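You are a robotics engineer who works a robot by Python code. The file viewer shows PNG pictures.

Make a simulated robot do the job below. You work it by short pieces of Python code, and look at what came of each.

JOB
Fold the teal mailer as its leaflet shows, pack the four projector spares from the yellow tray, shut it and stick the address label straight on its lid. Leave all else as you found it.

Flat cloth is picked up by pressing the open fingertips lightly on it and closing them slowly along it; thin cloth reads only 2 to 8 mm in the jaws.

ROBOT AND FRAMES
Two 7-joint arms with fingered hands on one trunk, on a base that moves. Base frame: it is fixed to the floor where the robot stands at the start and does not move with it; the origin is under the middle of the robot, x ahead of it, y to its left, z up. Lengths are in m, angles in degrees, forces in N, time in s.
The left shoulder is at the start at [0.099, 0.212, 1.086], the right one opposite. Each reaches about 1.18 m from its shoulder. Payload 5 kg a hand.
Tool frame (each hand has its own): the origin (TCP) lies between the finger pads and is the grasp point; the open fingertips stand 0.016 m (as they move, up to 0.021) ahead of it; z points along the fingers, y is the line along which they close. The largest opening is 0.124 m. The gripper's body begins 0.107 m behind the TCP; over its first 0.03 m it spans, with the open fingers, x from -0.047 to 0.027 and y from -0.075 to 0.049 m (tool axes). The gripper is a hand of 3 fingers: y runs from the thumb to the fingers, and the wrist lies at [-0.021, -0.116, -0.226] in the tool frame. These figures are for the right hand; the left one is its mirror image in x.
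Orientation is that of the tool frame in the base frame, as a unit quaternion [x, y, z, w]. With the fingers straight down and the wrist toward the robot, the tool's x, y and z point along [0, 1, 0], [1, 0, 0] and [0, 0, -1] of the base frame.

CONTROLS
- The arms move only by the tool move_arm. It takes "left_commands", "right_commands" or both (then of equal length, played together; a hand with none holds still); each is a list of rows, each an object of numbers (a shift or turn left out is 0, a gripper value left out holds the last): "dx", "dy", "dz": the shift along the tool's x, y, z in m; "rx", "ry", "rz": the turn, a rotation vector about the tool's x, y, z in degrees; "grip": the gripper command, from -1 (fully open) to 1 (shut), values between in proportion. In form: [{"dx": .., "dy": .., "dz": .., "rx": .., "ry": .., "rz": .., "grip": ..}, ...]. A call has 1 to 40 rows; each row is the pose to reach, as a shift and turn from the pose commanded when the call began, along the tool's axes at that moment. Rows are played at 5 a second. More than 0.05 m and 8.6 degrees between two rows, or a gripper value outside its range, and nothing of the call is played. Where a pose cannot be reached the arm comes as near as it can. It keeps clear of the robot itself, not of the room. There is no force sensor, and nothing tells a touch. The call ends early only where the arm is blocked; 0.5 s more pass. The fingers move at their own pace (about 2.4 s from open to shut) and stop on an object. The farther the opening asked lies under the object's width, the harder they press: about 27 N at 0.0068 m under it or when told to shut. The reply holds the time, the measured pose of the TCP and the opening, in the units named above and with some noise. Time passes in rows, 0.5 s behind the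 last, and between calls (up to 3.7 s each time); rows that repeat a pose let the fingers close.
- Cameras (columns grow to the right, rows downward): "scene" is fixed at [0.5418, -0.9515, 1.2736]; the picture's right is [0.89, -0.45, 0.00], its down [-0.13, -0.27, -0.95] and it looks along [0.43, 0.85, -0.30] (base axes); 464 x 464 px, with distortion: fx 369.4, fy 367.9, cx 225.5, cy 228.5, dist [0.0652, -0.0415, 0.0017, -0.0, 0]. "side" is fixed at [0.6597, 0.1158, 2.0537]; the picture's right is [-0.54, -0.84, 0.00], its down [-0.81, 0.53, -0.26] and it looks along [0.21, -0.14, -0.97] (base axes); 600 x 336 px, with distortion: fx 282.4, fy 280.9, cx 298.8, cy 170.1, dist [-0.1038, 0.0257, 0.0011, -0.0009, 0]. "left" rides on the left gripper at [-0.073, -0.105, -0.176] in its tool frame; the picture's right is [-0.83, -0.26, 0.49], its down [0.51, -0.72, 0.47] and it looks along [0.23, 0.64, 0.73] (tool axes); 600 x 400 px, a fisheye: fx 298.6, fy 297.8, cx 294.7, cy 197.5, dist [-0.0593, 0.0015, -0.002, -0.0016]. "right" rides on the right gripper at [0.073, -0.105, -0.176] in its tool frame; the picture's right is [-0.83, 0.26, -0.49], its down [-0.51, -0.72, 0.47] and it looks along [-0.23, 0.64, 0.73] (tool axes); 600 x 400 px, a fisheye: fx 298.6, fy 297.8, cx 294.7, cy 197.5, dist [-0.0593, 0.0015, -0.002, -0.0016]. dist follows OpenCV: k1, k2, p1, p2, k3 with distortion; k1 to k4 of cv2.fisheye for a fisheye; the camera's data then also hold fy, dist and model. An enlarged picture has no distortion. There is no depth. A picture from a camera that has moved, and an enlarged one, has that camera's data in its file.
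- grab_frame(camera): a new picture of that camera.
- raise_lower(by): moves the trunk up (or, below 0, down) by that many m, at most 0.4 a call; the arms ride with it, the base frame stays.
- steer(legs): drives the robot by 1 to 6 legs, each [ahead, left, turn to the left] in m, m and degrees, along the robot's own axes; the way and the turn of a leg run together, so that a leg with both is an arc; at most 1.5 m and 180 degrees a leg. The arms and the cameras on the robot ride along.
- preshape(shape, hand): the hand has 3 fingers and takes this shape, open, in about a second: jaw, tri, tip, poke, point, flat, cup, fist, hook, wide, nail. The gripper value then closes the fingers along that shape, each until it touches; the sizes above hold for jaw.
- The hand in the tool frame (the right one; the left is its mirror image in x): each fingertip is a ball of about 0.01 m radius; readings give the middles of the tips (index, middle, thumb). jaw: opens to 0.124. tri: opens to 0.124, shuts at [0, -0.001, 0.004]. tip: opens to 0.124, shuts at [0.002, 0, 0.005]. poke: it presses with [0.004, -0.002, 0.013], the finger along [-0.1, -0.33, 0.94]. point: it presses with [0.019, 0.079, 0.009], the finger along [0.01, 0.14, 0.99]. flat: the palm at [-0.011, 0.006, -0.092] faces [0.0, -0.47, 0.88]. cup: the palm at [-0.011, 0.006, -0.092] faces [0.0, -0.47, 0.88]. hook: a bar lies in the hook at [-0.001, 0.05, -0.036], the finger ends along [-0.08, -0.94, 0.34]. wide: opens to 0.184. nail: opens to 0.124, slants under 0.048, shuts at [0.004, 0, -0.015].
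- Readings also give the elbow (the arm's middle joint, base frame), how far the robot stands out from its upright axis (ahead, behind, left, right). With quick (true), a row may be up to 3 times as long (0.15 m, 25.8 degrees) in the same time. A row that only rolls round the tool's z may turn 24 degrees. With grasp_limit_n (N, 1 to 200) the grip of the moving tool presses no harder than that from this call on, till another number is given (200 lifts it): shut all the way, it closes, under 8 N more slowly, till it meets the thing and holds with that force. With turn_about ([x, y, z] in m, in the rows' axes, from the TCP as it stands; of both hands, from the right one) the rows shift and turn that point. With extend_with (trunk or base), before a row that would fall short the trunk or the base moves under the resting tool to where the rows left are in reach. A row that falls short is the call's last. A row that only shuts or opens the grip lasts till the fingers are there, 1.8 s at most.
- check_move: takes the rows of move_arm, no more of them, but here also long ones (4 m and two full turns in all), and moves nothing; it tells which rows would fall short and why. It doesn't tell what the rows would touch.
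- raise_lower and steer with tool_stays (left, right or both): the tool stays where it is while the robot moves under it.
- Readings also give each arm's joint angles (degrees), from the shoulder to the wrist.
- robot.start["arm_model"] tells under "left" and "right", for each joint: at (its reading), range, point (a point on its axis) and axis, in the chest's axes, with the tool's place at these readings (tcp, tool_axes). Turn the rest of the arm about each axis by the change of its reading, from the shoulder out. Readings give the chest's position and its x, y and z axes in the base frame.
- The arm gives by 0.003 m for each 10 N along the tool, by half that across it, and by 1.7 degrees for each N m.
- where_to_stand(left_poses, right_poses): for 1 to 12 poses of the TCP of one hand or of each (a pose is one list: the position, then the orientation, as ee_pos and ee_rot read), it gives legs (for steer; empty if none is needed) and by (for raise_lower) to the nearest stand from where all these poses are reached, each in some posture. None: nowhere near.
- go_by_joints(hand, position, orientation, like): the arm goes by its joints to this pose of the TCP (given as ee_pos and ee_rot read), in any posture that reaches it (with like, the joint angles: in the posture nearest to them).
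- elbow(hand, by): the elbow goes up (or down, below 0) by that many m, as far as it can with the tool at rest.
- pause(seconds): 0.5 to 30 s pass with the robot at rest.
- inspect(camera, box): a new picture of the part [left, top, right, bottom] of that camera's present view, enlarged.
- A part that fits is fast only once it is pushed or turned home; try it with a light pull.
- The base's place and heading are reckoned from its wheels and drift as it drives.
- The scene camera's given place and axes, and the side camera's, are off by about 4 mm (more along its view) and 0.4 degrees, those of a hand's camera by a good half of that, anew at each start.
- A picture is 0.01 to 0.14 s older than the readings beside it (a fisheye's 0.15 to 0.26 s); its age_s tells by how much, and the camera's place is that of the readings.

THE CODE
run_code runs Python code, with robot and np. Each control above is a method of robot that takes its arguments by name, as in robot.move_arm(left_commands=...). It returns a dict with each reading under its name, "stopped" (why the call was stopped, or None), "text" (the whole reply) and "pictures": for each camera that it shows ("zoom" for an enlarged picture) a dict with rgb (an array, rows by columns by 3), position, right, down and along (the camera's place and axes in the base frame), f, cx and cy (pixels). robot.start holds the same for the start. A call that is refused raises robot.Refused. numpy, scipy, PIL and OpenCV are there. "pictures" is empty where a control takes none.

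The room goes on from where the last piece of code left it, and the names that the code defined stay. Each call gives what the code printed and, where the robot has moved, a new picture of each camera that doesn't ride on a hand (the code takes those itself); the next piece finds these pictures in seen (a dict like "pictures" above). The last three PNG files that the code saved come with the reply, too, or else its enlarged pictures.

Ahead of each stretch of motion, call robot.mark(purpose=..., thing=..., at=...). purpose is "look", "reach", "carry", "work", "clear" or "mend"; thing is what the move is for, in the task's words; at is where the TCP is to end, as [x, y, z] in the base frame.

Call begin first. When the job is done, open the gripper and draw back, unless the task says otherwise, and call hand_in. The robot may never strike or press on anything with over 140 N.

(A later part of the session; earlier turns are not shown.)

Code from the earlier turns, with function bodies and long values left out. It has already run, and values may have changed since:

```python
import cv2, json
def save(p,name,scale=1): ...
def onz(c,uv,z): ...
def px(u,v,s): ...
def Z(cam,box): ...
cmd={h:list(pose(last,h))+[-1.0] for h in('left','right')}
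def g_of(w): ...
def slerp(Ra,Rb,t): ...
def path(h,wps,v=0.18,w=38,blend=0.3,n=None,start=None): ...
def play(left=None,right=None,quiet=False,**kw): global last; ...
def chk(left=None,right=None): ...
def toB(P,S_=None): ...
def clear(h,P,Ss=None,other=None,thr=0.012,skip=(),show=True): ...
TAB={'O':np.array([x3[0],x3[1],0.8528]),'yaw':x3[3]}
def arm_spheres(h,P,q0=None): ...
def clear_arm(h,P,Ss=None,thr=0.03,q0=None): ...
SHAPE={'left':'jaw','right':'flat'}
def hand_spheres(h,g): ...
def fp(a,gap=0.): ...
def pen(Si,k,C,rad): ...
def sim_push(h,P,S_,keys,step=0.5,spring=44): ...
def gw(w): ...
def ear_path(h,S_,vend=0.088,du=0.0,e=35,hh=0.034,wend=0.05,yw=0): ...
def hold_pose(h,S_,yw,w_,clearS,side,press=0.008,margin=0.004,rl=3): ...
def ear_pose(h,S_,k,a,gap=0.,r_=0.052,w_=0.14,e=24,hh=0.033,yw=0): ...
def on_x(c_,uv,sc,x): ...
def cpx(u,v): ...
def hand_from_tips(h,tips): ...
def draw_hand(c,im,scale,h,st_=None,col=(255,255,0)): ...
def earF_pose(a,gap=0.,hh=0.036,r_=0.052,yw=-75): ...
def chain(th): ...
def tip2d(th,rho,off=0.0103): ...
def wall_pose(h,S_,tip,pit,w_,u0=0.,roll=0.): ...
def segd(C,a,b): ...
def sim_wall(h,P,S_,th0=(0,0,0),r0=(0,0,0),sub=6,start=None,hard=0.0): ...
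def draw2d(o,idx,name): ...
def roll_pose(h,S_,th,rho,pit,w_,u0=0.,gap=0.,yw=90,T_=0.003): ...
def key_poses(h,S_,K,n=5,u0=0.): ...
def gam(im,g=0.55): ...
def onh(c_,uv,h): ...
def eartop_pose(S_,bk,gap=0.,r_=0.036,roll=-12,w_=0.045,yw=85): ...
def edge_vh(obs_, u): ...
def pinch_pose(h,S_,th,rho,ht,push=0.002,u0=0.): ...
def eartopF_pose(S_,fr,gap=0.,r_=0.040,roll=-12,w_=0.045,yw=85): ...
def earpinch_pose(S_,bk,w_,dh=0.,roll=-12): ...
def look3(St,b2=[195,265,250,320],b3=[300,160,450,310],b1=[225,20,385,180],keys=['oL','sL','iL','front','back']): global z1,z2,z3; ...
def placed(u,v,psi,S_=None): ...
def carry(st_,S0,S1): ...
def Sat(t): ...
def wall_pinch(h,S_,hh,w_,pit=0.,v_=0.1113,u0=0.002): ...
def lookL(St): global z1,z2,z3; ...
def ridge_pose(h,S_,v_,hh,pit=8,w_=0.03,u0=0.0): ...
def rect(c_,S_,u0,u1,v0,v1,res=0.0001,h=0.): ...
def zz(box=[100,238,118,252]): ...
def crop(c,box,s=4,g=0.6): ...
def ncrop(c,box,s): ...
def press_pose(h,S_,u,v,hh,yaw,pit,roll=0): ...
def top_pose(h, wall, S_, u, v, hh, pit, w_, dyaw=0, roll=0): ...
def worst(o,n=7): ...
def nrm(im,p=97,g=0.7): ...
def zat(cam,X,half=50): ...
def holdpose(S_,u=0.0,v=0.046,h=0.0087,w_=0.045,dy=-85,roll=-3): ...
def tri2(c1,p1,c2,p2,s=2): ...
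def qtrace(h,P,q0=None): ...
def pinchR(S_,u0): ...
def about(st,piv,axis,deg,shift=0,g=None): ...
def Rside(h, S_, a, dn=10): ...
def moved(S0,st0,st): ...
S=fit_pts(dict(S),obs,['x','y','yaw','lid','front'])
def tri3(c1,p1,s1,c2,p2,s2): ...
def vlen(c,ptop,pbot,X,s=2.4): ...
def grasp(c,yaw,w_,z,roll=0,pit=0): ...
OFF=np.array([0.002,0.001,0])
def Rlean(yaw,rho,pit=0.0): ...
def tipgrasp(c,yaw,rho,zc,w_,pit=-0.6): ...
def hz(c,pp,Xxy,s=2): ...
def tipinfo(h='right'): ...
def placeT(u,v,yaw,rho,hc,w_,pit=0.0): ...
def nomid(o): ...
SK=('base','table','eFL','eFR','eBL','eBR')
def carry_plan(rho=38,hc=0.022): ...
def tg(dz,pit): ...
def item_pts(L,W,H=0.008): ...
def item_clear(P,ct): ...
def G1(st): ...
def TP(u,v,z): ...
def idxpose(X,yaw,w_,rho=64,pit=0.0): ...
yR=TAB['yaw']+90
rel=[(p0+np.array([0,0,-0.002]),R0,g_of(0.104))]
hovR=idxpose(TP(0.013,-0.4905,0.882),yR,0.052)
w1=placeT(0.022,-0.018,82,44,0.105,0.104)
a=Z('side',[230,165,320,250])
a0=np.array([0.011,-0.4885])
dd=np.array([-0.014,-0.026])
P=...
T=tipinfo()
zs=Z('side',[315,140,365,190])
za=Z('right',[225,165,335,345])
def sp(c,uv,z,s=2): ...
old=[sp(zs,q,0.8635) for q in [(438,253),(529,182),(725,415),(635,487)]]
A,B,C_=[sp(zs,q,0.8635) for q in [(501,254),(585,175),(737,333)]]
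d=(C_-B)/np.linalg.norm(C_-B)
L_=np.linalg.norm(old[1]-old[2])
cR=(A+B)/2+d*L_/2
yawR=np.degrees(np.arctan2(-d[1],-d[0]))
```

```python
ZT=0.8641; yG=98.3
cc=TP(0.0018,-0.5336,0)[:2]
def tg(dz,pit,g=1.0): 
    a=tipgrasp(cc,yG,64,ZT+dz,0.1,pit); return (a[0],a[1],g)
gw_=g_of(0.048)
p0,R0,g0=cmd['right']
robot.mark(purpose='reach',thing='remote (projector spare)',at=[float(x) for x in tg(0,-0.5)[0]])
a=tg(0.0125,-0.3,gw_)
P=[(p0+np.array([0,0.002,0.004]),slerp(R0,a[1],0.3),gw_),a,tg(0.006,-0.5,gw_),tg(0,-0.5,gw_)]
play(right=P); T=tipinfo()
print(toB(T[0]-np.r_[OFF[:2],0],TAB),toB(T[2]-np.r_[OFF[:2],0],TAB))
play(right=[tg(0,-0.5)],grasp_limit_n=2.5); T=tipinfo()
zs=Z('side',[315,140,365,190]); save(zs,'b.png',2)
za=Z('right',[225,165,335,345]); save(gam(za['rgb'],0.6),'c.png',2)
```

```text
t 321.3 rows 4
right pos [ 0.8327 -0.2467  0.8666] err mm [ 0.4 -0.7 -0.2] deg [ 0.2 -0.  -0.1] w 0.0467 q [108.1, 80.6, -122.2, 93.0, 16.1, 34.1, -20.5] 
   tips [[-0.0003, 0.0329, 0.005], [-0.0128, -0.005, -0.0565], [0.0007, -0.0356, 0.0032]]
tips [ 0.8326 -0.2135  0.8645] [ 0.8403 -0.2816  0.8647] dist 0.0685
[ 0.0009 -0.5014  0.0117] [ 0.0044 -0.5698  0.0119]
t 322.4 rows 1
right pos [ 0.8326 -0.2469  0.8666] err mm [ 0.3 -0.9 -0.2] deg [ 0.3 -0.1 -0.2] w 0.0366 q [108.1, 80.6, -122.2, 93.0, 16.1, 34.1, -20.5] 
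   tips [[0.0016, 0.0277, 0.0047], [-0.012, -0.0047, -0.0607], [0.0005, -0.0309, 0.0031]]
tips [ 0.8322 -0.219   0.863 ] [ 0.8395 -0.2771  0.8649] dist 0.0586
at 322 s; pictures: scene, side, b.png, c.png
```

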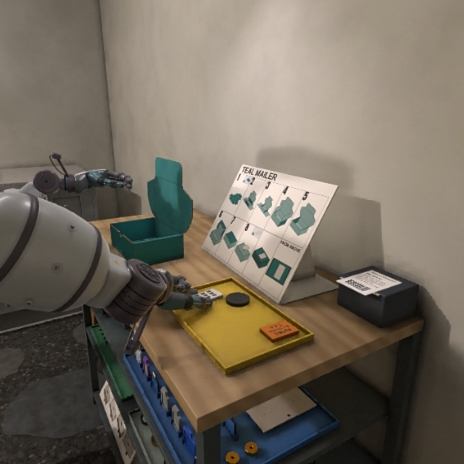

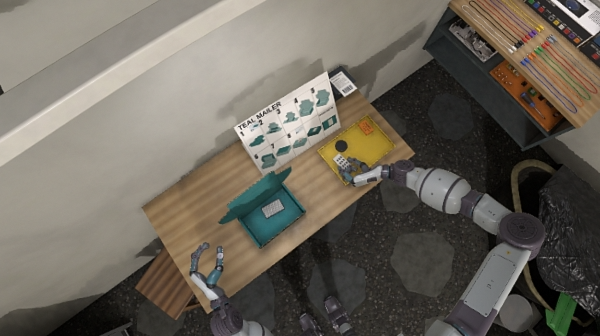

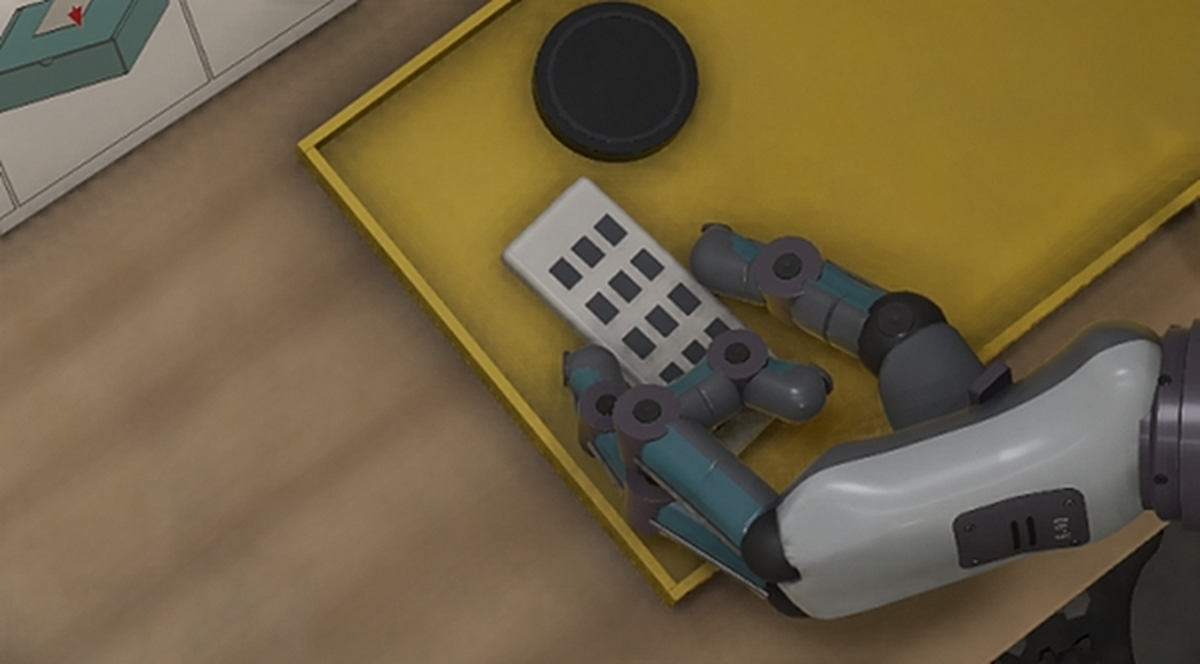

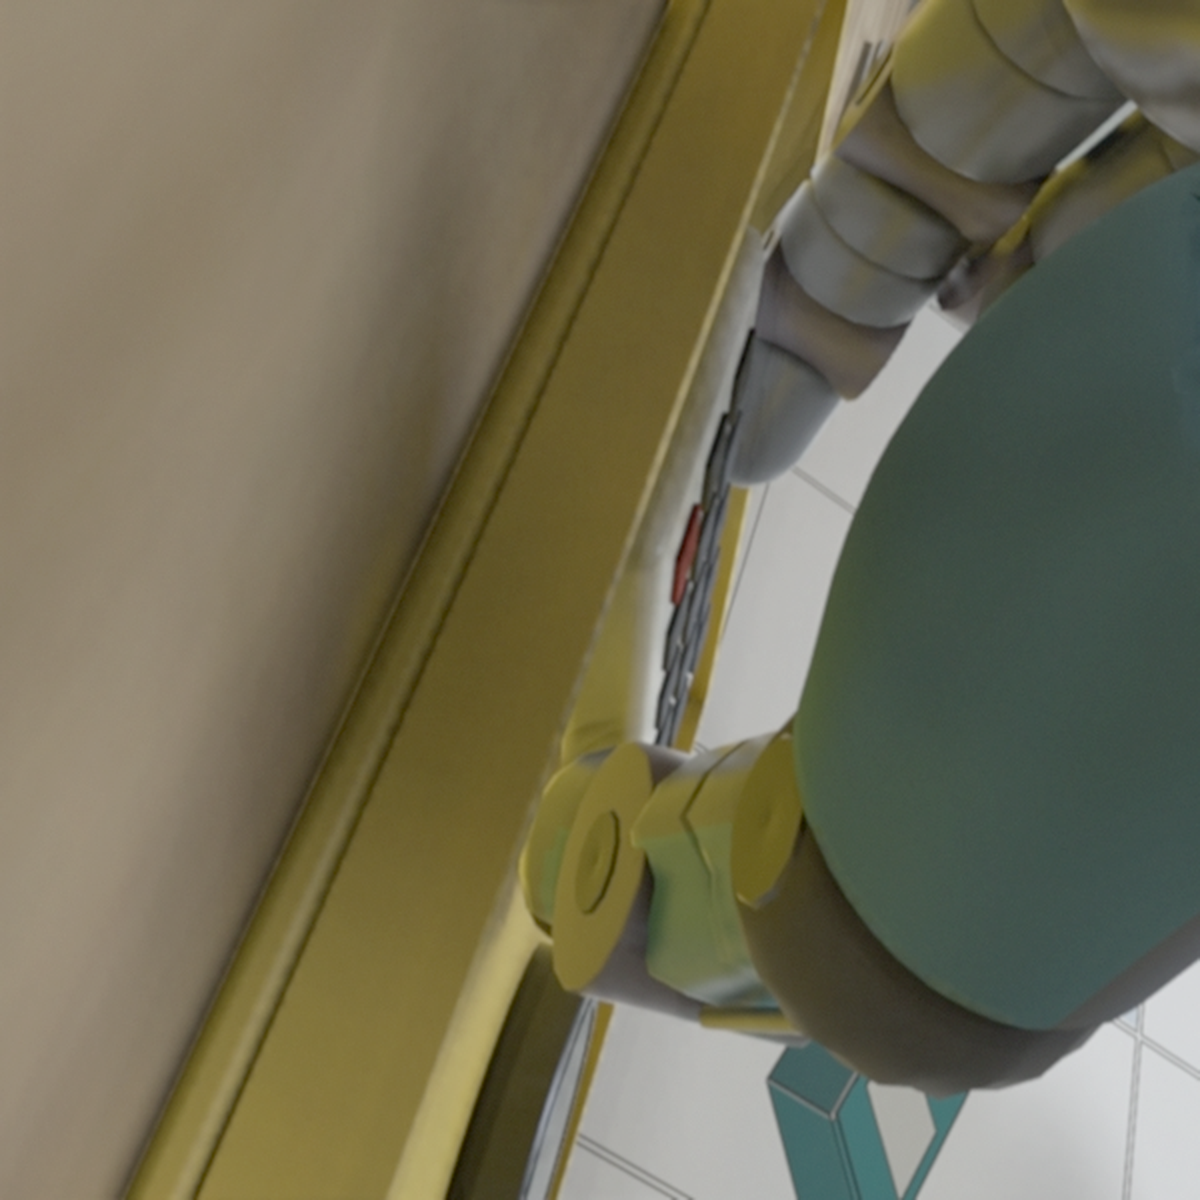

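```python
robot.mark(purpose='carry',thing='remote (projector spare)',at=[float(x) for x in placeT(0.012,0.055,90,32,0.016,0.04)[0]])
play(right=[tg(-0.004,0.4),tg(-0.008,1.2),tg(-0.0085,1.2)]); T=tipinfo()
play(right=[tg(-0.002,0.6),tg(0.005,0.0),tg(0.014,-0.3)]); T=tipinfo()
zb=Z('right',[225,165,335,345]); save(gam(zb['rgb'],0.6),'c.png',2)
zc=Z('scene',[155,260,255,330]); save(zc,'b.png',2)
```

```text
t 323.5 rows 3
right pos [ 0.8329 -0.2461  0.8634] err mm [0.5 0.  5.1] deg [ 0.5 -0.5 -0.4] w 0.0384 q [106.4, 80.0, -121.4, 91.8, 18.8, 36.0, -22.0] 
   tips [[0.0009, 0.0272, 0.0055], [-0.0123, -0.0049, -0.0616], [-0.0018, -0.0313, 0.0026]]
tips [ 0.8337 -0.2184  0.861 ] [ 0.8403 -0.2767  0.863 ] dist 0.0586
t 324.4 rows 3
right pos [ 0.8311 -0.245   0.8817] err mm [-1.2  1.   0.9] deg [ 0.3  0.  -0.2] w 0.0386 q [109.3, 81.7, -121.5, 94.2, 13.3, 33.5, -17.2] 
   tips [[0.0014, 0.0282, 0.005], [-0.0123, -0.0049, -0.0616], [0.0006, -0.0321, 0.0031]]
tips [ 0.8309 -0.2165  0.8783] [ 0.8381 -0.2764  0.8798] dist 0.0603
at 324 s; pictures: scene, side, c.png, b.png
```

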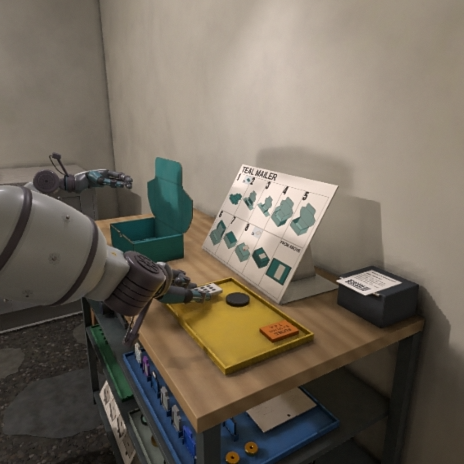

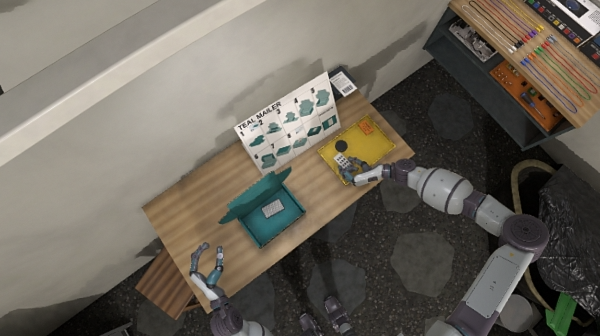

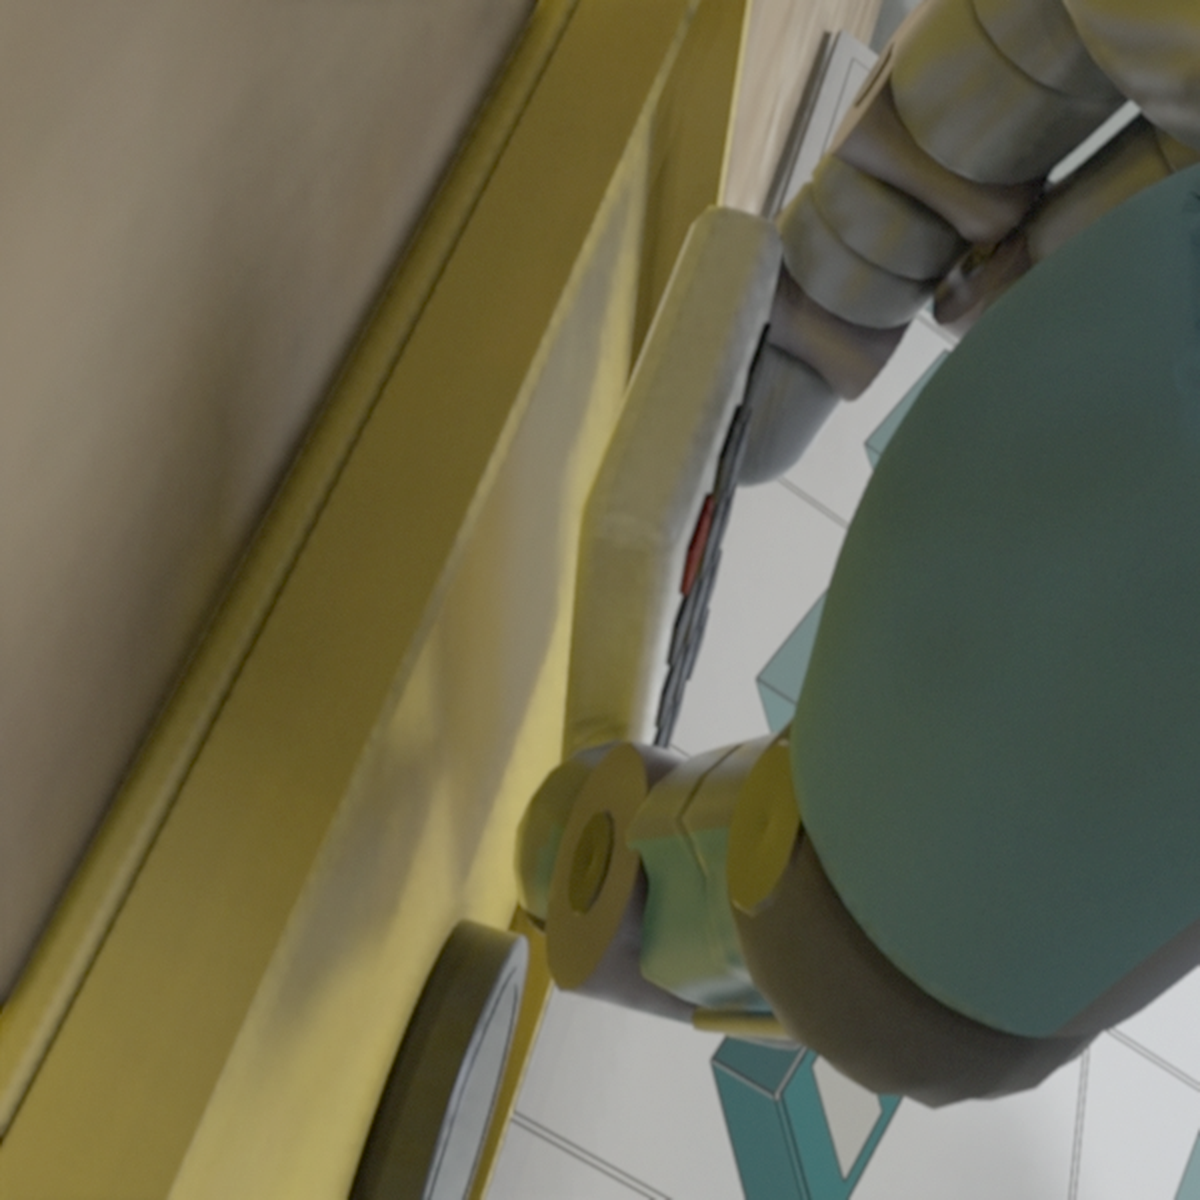

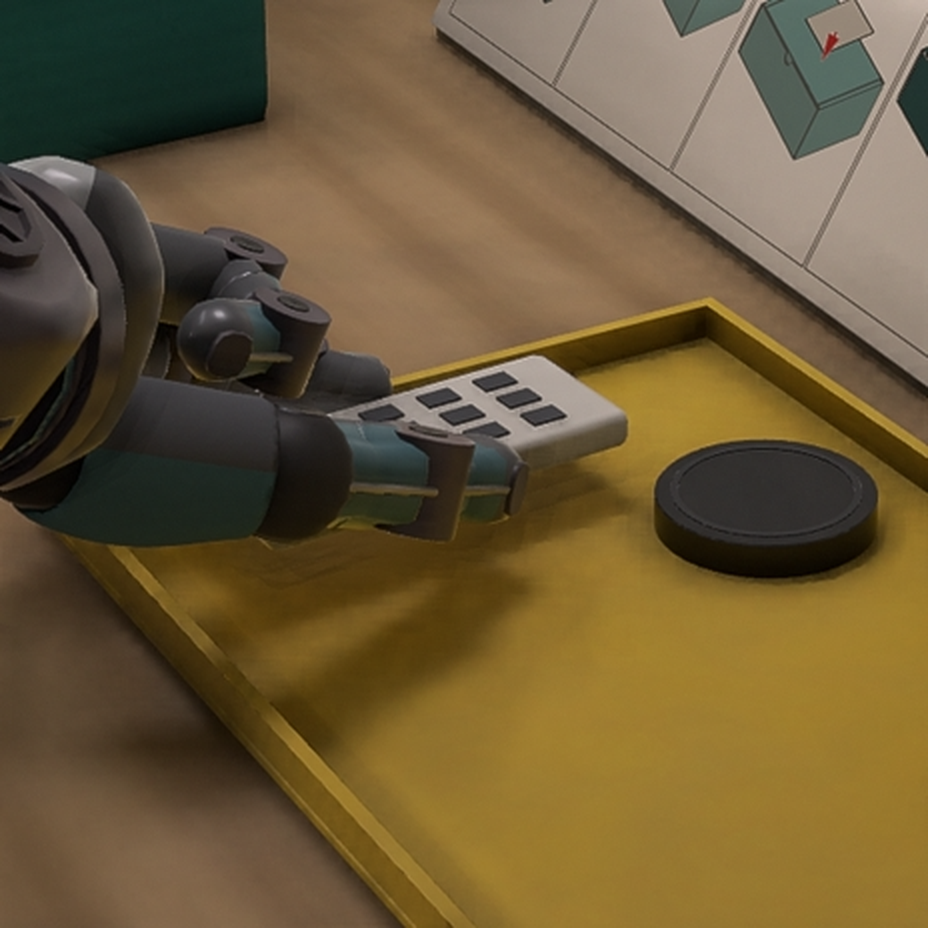

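```python
_hs_old=hand_spheres
_hc3={}
def hand_spheres(h,g):
    if SHAPE[h]!='tip': return _hs_old(h,g)
    key=(h,round(g,2))
    if key not in _hc3:
        w=(1-g)/2*0.124; y=w/2+0.0096
        _hc3[key]=hand_from_tips(h,[(0.0007,y-0.0005,0.0048),(-0.0125,-0.0045,-0.06),(0,-y-0.0015,0.0032)])
    return _hc3[key]
SHAPE['right']='tip'
C,rad,nm=hand_spheres('right',g_of(0.04))
for n_ in dict.fromkeys(nm):
    I=[i for i,x in enumerate(nm) if x==n_]; print(n_,np.round(C[I].min(0),3),np.round(C[I].max(0),3),np.round(rad[I].max(),4))
ct=item_pts(0.0404,0.103,0.009)
for u,v,yw,rho,pit in [(0.012,0.055,90,33,0),(0.012,0.05,90,33,0),(0.012,0.055,90,33,8),(0.012,0.055,82,33,0),(0.012,0.055,100,33,0),(0.012,0.055,90,38,0)]:
    e=placeT(u,v,yw,rho,0.018,0.048,pit); print(u,v,yw,rho,pit,worst(clear('right',[e],S,thr=0.02,skip=SK,show=False),8),'|',item_clear([e],ct))
a=Z('side',[230,165,320,250])
print([np.round(toB(sp(a,q,0.8595)+np.r_[OFF[:2],0],S),4) for q in [(491,335),(634,254),(679,337),(537,419)]])
```

```text
idx1 [ 0.006  0.034 -0.093] [ 0.008  0.048 -0.041] 0.012
idx2 [ 0.003  0.04  -0.041] [ 0.006  0.048 -0.011] 0.012
idx3 [ 0.002  0.035 -0.003] [ 0.002  0.035 -0.003] 0.0098
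idxT [0.001 0.029 0.005] [0.001 0.029 0.005] 0.0093
mid1 [-0.023  0.037 -0.098] [-0.02   0.043 -0.048] 0.012
mid2 [-0.02   0.007 -0.048] [-0.016  0.037 -0.046] 0.012
mid3 [-0.014  0.001 -0.053] [-0.014  0.001 -0.053] 0.0098
midT [-0.012 -0.005 -0.06 ] [-0.012 -0.005 -0.06 ] 0.0093
th1 [ 0.    -0.043 -0.111] [ 0.    -0.033 -0.061] 0.019
th2 [ 0.    -0.044 -0.061] [ 0.    -0.043 -0.021] 0.0125
th3 [ 0.    -0.038 -0.009] [ 0.    -0.038 -0.009] 0.0102
thT [ 0.    -0.031  0.003] [ 0.    -0.031  0.003] 0.0102
palm [-0.016 -0.055 -0.138] [ 0.004  0.03  -0.108] 0.021
flange [-0.021 -0.09  -0.192] [-0.021 -0.066 -0.16 ] 0.033
drum [-0.024 -0.116 -0.226] [-0.018 -0.116 -0.226] 0.052
stalk [ 0.    -0.113 -0.188] [ 0.07  -0.085 -0.18 ] 0.009
cam [ 0.077 -0.113 -0.187] [ 0.077 -0.113 -0.187] 0.019
0.012 0.055 90 33 0 iL/idx1 -10@0, iL/idx2 -10@0, oL/idx1 -4@0, oL/idx2 -4@0, sL/idx1 -2@0, iL/mid1 3@0, iL/mid2 3@0, sL/mid1 3@0 | table -14@0, base 6@0, back 18@0
0.012 0.05 90 33 0 iL/idx1 -5@0, iL/idx2 -5@0, oL/idx1 1@0, oL/idx2 1@0, sL/idx1 2@0, iL/mid1 8@0, iL/mid2 8@0, sL/mid1 8@0 | table -14@0, base 6@0, back 18@0
0.012 0.055 90 33 8 iL/idx1 -5@0, iL/idx2 -5@0, sL/idx1 1@0, oL/idx1 2@0, oL/idx2 2@0, sL/idx2 2@0, iL/idx3 5@0, iL/idxT 10@0 | table -16@0, base 3@0, back 17@0
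0.012 0.055 82 33 0 iL/idx1 -12@0, iL/idx2 -12@0, sL/idx1 -8@0, oL/idx1 -7@0, oL/idx2 -7@0, iL/mid1 2@0, iL/mid2 2@0, sL/mid1 2@0 | table -14@0, base 6@0, back 16@0
0.012 0.055 100 33 0 iL/idx1 -4@0, iL/idx2 -4@0, oL/idx1 2@0, oL/idx2 2@0, sL/idx1 4@0, iL/idx3 5@0, iL/mid1 5@0, iL/mid2 5@0 | table -14@0, base 6@0, back 16@0
0.012 0.055 90 38 0 iL/idx1 -10@0, iL/idx2 -10@0, oL/idx1 -4@0, oL/idx2 -4@0, sL/idx1 -2@0, iL/mid1 3@0, iL/mid2 3@0, sL/mid1 3@0 | table -11@0, base 2@0, back 15@0
[array([0.061 , 0.0209, 0.0067]), array([ 0.0474, -0.0681,  0.0067]), array([-0.0047, -0.0592,  0.0067]), array([0.0086, 0.0287, 0.0067])]
at 324 s; pictures: 668_zoom.png
```

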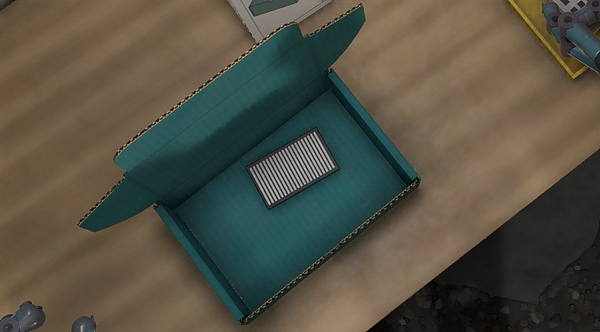

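```python
def GW(st,w_): return (st[0],st[1],g_of(w_))
p0,R0,_=cmd['right']
w1=(p0+np.array([-0.004,0.03,0.05]),R0,1.0)
w1b=G1(placeT(0.0,-0.15,92,64,0.108,0.04))
w2=G1(placeT(0.006,0.042,94,60,0.112,0.04,3))
w3=G1(placeT(0.011,0.051,97,40,0.06,0.04,9))
w4=G1(placeT(0.012,0.052,97,34,0.0235,0.04,9))
P=path('right',[w1,w1b,w2,w3,w4],v=0.2,w=32,blend=0.35)
Pm=[GW(st,0.04) for st in P]
print(len(P),worst(clear('right',Pm,S,other=[cmd['left']],thr=0.03,skip=('tray',),show=False),14))
print(worst(clear('right',[GW(w4,0.047)],S,thr=0.03,show=False),8))
print(item_clear(P,ct))
Q,E=qtrace('right',P); print(np.round(Q[::2]),E.max(), np.round(np.abs(np.diff(Q,axis=0)).max(0)))
chk(right=P)
```

```text
17 iL/idx2 5@16, iL/idx1 5@16, sL/idx2 6@15, sL/idx1 6@15, base/thT 10@16, eFL/idx2 10@16, eFL/idx1 10@16, table/thT 12@16, oL/idx2 12@16, oL/idx1 12@16, iL/idx3 13@16, eBL/idx2 13@16, sL/idx3 15@14, iL/idxT 17@16
iL/idx1 3@0, iL/idx2 3@0, sL/idx1 5@0, sL/idx2 5@0, eFL/idx1 8@0, eFL/idx2 8@0, base/thT 9@0, oL/idx1 10@0
tray 17@0, lid 17@12, back 15@15, table -11@16, base -0@16
[[ 112.   83. -122.   97.   10.   32.  -14.]
 [ 116.   84. -121.  106.    4.   23.   -6.]
 [ 114.   81. -118.  114.    8.   12.   -9.]
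 [ 105.   77. -108.  120.   12.    2.  -12.]
 [  99.   71. -101.  123.   12.   -7.   -9.]
 [  97.   63.  -98.  125.   11.  -15.   -6.]
 [ 106.   57. -107.  122.   23.  -14.   -6.]
 [ 121.   49. -127.  115.   34.   -1.   -1.]
 [ 125.   43. -135.  110.   37.    5.    4.]] 8.588519690135785e-06 [ 8.  5. 10.  5.  8.  7.  7.]
every row is in reach
right fingertips at the last pose, as now bent (base frame): [[0.816, 0.217, 0.88], [0.798, 0.17, 0.937], [0.827, 0.159, 0.872]]
at 324 s; pictures: scene, side
```

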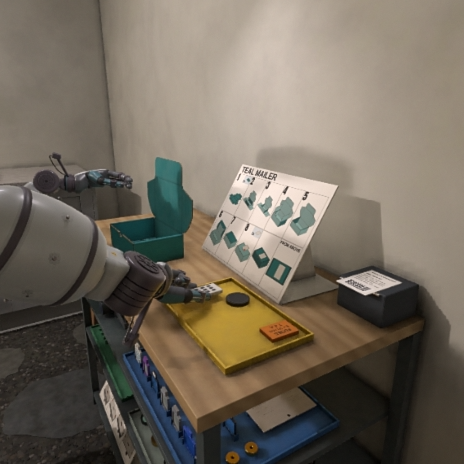

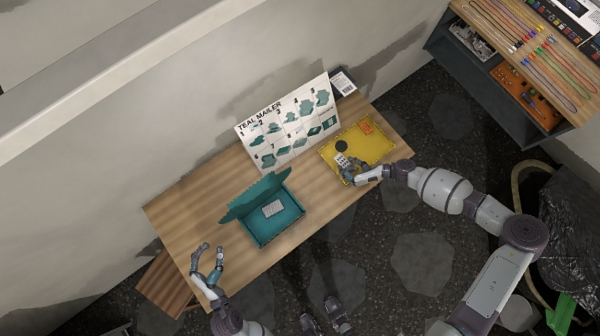

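```python
robot.mark(purpose='carry',thing='remote (projector spare)',at=[float(x) for x in w4[0]])
play(right=P); T=tipinfo()
a=Z('side',[230,165,320,250]); save(a,'a.png',2)
```

```text
t 328.3 rows 17
right pos [0.8193 0.1893 0.8812] err mm [-0.4  0.6  1.1] deg [-0.1 -0.  -0. ] w 0.0369 q [125.5, 42.4, -136.1, 110.2, 45.8, 5.5, -4.6] 
   tips [[0.0014, 0.0282, 0.005], [-0.0118, -0.004, -0.0635], [-0.0022, -0.0303, 0.0041]]
tips [0.8148 0.2176 0.8807] [0.8296 0.1612 0.8744] dist 0.0586
at 328 s; pictures: scene, side, a.png
```

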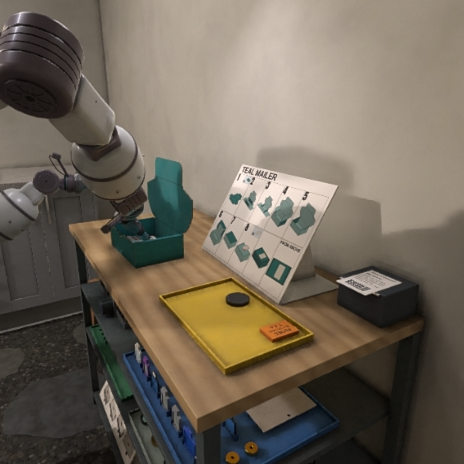

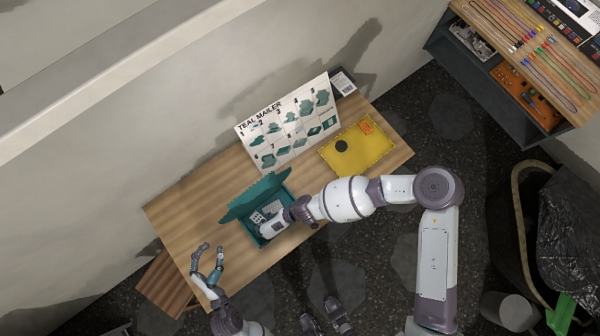

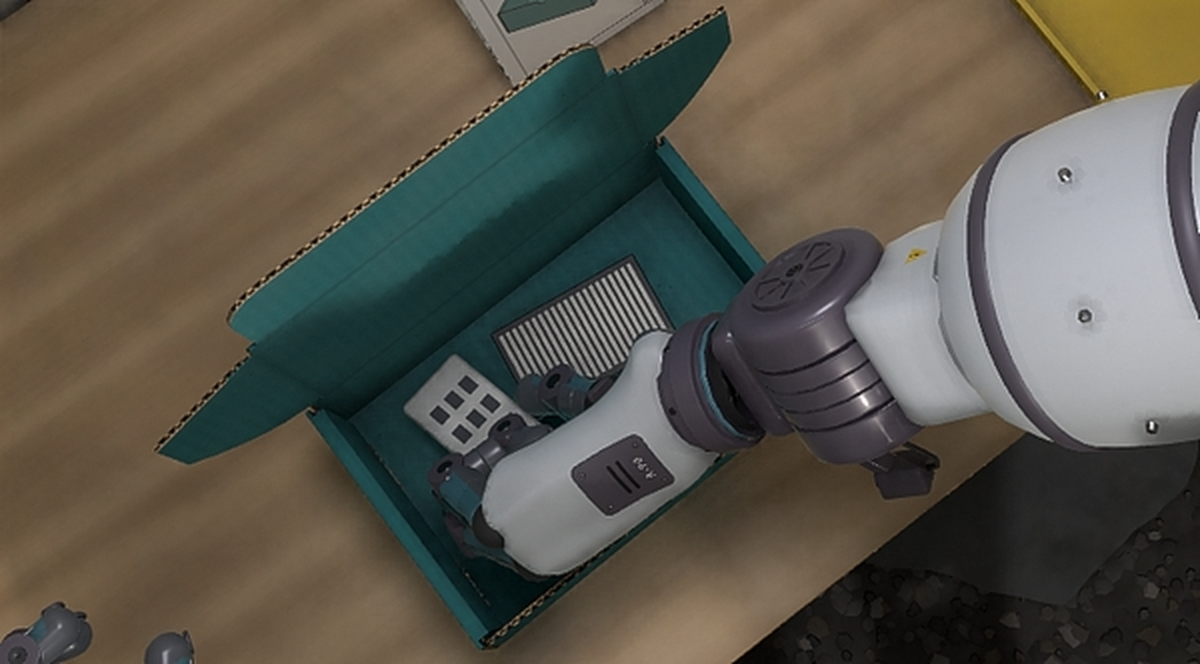

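```python
zs=Z('side',[326,134,356,158]); save(zs,'a.png',2)
im=zs['rgb'].astype(float); m=(im.max(2)<70)&(np.abs(im[...,0]-im[...,2])<14)
n_,lab,stt,cen=cv2.connectedComponentsWithStats(m.astype(np.uint8)); k=1+np.argmax(stt[1:,4])
cn=max(cv2.findContours((lab==k).astype(np.uint8),cv2.RETR_EXTERNAL,cv2.CHAIN_APPROX_NONE)[0],key=len)[:,0].astype(float)
W_=onz(zs,cn,0.8644)[:,:2]
A_=np.c_[2*W_,np.ones(len(W_))]; s_=np.linalg.lstsq(A_,(W_**2).sum(1),rcond=None)[0]; print(s_[:2],np.sqrt(s_[2]+s_[:2]@s_[:2]), np.std(np.linalg.norm(W_-s_[:2],axis=1)))
cC=s_[:2]+OFF[:2]; yC=80; RH=62
gC=tipgrasp(cC,yC,RH,0.8641,0.066,-0.5); hovC=(gC[0]+np.array([0,0,0.013]),gC[1],gC[2])
pr=tipgrasp(cC,yC,RH,0.8641-0.004,0.054,1.2)
print(worst(clear('right',[pr],S,thr=0.03,show=False),14))
p0,R0,_=cmd['right']
rel=(p0+np.array([0,0,-0.003]),R0,g_of(0.047))
w1=placeT(0.006,0.046,95,40,0.105,0.05,6)
w2=placeT(0.02,-0.16,82,54,0.118,0.066)
w3=tipgrasp(cC+np.array([-0.005,0.01]),yC,RH,0.915,0.066,-0.5)
P=path('right',[w1,w2,w3,hovC],v=0.22,w=38,blend=0.35,start=rel)
print(len(P),worst(clear('right',P,S,other=[cmd['left']],thr=0.03,skip=('tray',),show=False),14))
Q,E=qtrace('right',P); print(np.round(Q[::3]),E.max(), np.round(np.abs(np.diff(Q,axis=0)).max(0)))
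```

```text
[ 0.9102 -0.2875] 0.027367860809242976 0.00011555653927088789
tray/thT -18@0, tray/idxT -17@0, tray/idx3 -15@0, tray/idx2 -14@0, tray/th3 -13@0, tray/th2 -9@0, tray/idx1 -2@0, table/thT -0@0, table/idxT 1@0, tray/th1 3@0, table/idx3 3@0, table/idx2 4@0, table/th3 5@0, table/th2 9@0
15 iL/idx2 4@0, sL/idx2 4@0, iL/idx1 6@0, sL/idx1 6@0, eFL/idx2 9@0, oL/idx2 10@0, iL/idx3 10@0, oL/idx1 12@0, eBL/idx2 12@0, eFL/idx1 14@0, iL/idxT 15@0, eBL/idx3 16@0, eFL/idx3 16@0, table/idxT 17@14
[[ 126.   44. -134.  112.   45.    3.   -5.]
 [ 127.   59. -128.  121.   38.   -9.   -8.]
 [ 124.   71. -125.  120.   30.   -9.  -12.]
 [ 123.   77. -127.  110.   27.    2.  -15.]
 [ 117.   79. -124.   96.   29.   14.  -20.]] 7.572625053936796e-06 [6. 5. 3. 5. 5. 6. 6.]
at 328 s; pictures: a.png
```

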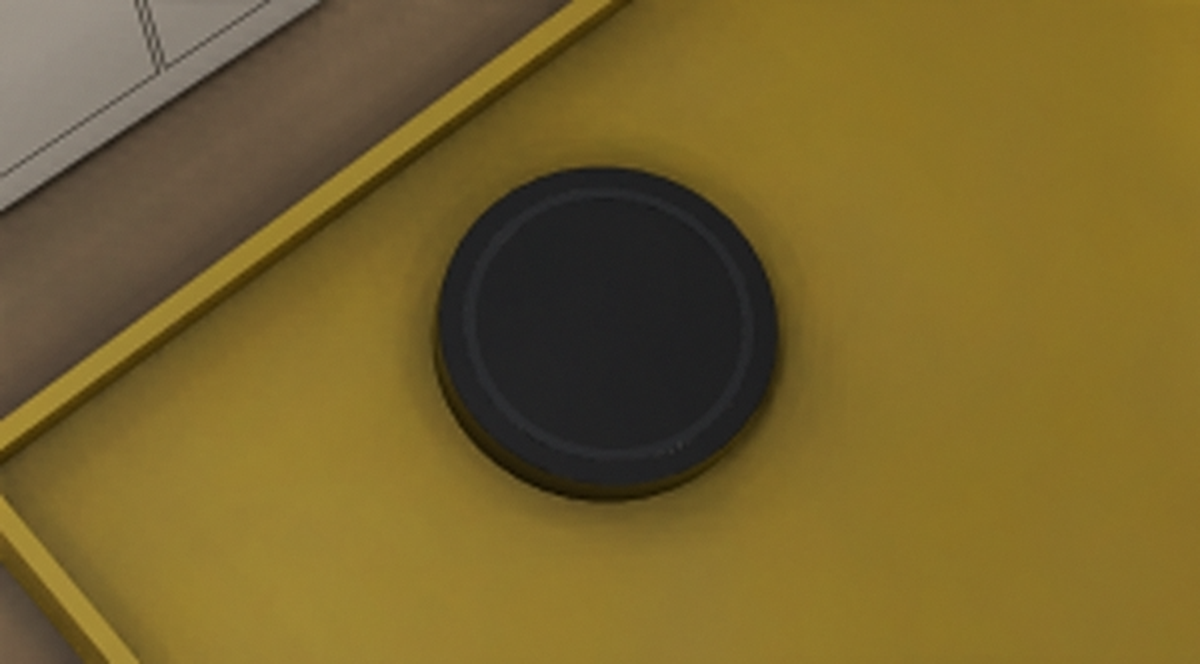

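```python
o=clear('right',[pr],S,thr=0.03,show=False); print({k:round(v[0]*1000) for k,v in o.items() if k[1] in('cam','stalk','drum','flange')})
robot.mark(purpose='clear',thing='remote in the mailer',at=[float(x) for x in w1[0]])
play(right=[(rel[0],rel[1],1.0),rel],grasp_limit_n=12); tipinfo()
robot.mark(purpose='reach',thing='lens cap (projector spare)',at=[float(x) for x in gC[0]])
play(right=P); T=tipinfo()
print('mid',(T[0]+T[2])/2,cC)
a=Z('side',[230,165,320,250]); save(a,'a.png',2)
zs=Z('side',[320,130,370,175]); save(zs,'b.png',2)
zc=Z('scene',[150,260,270,350]); save(zc,'c.png',2)
```

```text
{('table', 'stalk'): 27, ('table', 'cam'): 10}
t 329.7 rows 2
right pos [0.8187 0.1893 0.8795] err mm [-1.   0.6  2.4] deg [-0.4 -0.  -0. ] w 0.0478 q [125.5, 42.3, -136.2, 110.1, 45.8, 5.3, -4.6] 
   tips [[0.0, 0.0328, 0.0047], [-0.0118, -0.004, -0.0635], [-0.0052, -0.0362, 0.0023]]
tips [0.8143 0.2221 0.8805] [0.8318 0.1554 0.8751] dist 0.0692
t 333.2 rows 15
right pos [ 0.9095 -0.2867  0.8805] err mm [ 0.3 -0.7  0.6] deg [ 0.2 -0.1  0. ] w 0.0655 q [108.6, 76.5, -119.6, 90.7, 35.1, 18.1, -27.0] 
   tips [[-0.0004, 0.0411, 0.0049], [-0.0115, -0.0049, -0.0569], [-0.0011, -0.0435, 0.0043]]
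tips [ 0.9211 -0.247   0.8783] [ 0.9062 -0.3303  0.8797] dist 0.0846
mid [ 0.9136 -0.2887  0.879 ] [ 0.9122 -0.2865]
at 333 s; pictures: scene, side, a.png, b.png, c.png
```

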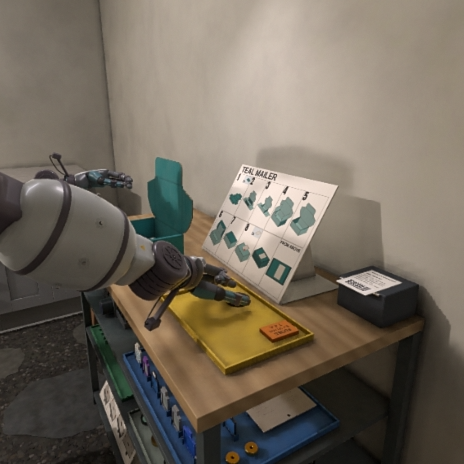

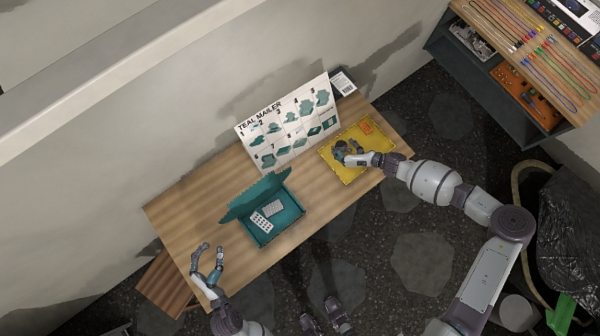

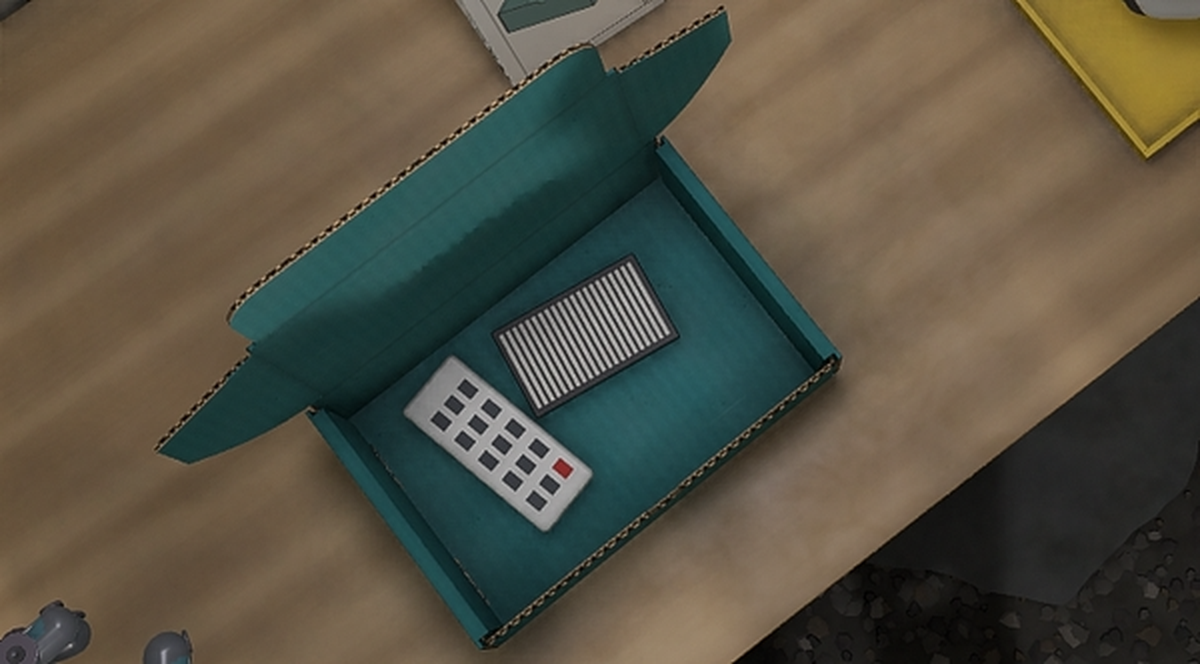

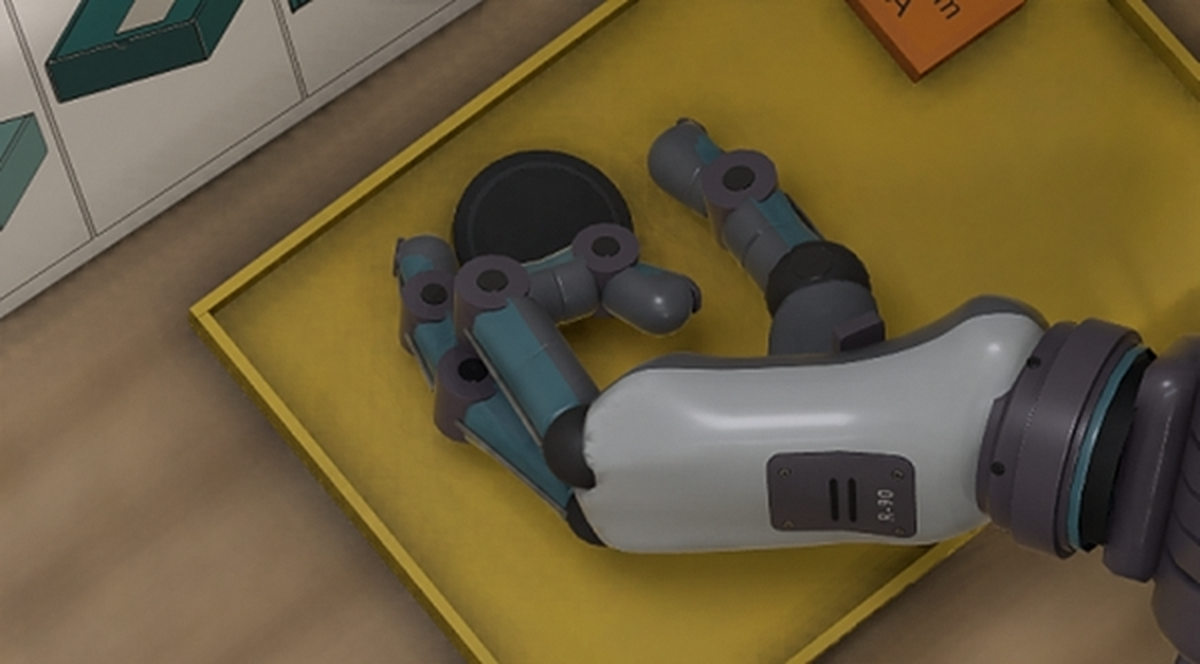

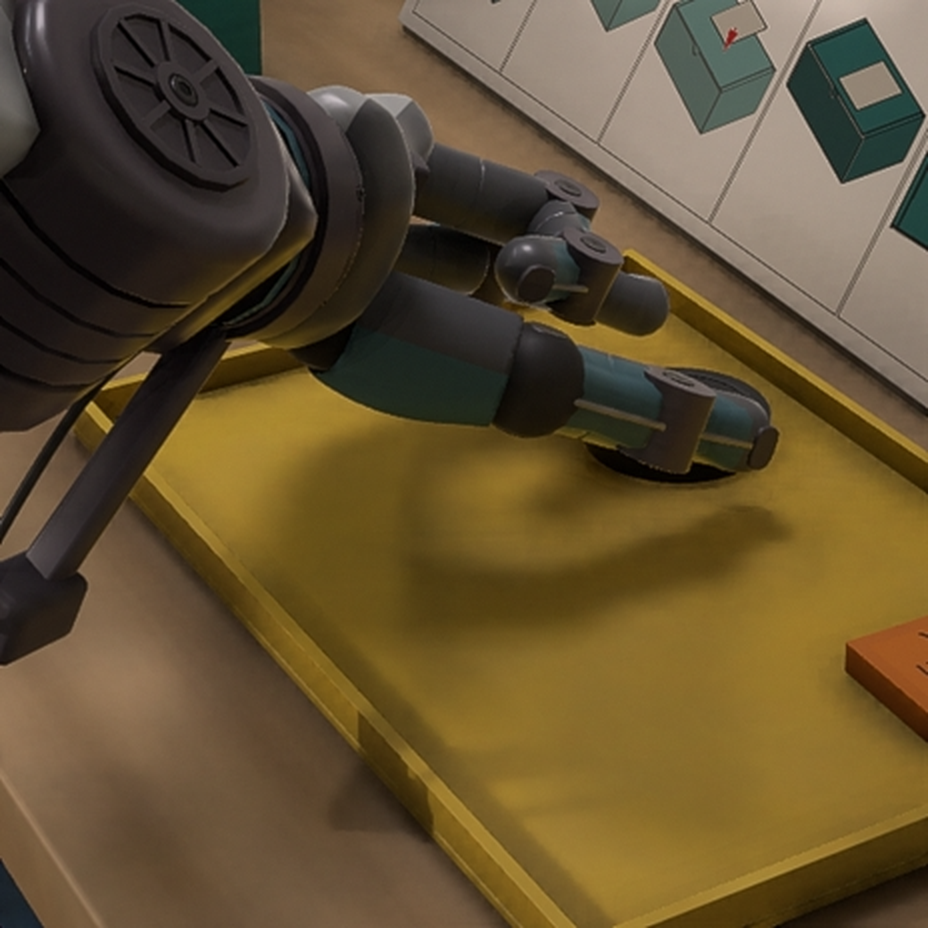

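```python
ti=sp(zs,(423,261),0.8783); tt=sp(zs,(678,160),0.8797); print(ti,tt,np.linalg.norm(ti-tt))
m_=(ti+tt)/2; e_=m_[:2]-s_[:2]; yv=np.array([np.cos(np.radians(yC)),np.sin(np.radians(yC))]); fw=np.array([yv[1],-yv[0]])
print('along closing',e_@yv,'forward',e_@fw,'| by readings',((T[0]+T[2])[:2]/2-cC)@yv,((T[0]+T[2])[:2]/2-cC)@fw)
```

```text
[ 0.9207 -0.2473  0.8783] [ 0.9041 -0.3307  0.8797] 0.08500907564494092
along closing -0.0010437843582218962 forward 0.0023996014053867106 | by readings -0.001829363898976883 0.0017399137959578338
at 333 s; pictures: none, as the robot has not moved
```

```python
cc=cC-fw*0.0019+yv*0.0005; yG=yC; ZT=0.8639
def tg(dz,pit,g=1.0): 
    a=tipgrasp(cc,yG,RH,ZT+dz,0.1,pit); return (a[0],a[1],g)
g_=cmd['right'][2]
play(right=[tg(0.005,-0.5,g_),tg(0,-0.5,g_),tg(0,-0.5)],grasp_limit_n=2.5); T=tipinfo()
zs=Z('side',[326,134,356,158]); save(zs,'b.png',2)
za=Z('right',[225,165,335,345]); save(gam(za['rgb'],0.6),'c.png',2)
```

```text
t 335.2 rows 3
right pos [ 0.9078 -0.2856  0.8673] err mm [ 0.4 -0.4  0.6] deg [ 0.2 -0.1  0. ] w 0.0501 q [105.7, 76.1, -117.7, 90.2, 37.3, 18.5, -29.7] 
   tips [[0.0008, 0.0338, 0.0048], [-0.0128, -0.0048, -0.0613], [-0.0002, -0.0371, 0.0042]]
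tips [ 0.9174 -0.253   0.8642] [ 0.9051 -0.3228  0.8657] dist 0.0709
at 335 s; pictures: scene, side, b.png, c.png
```

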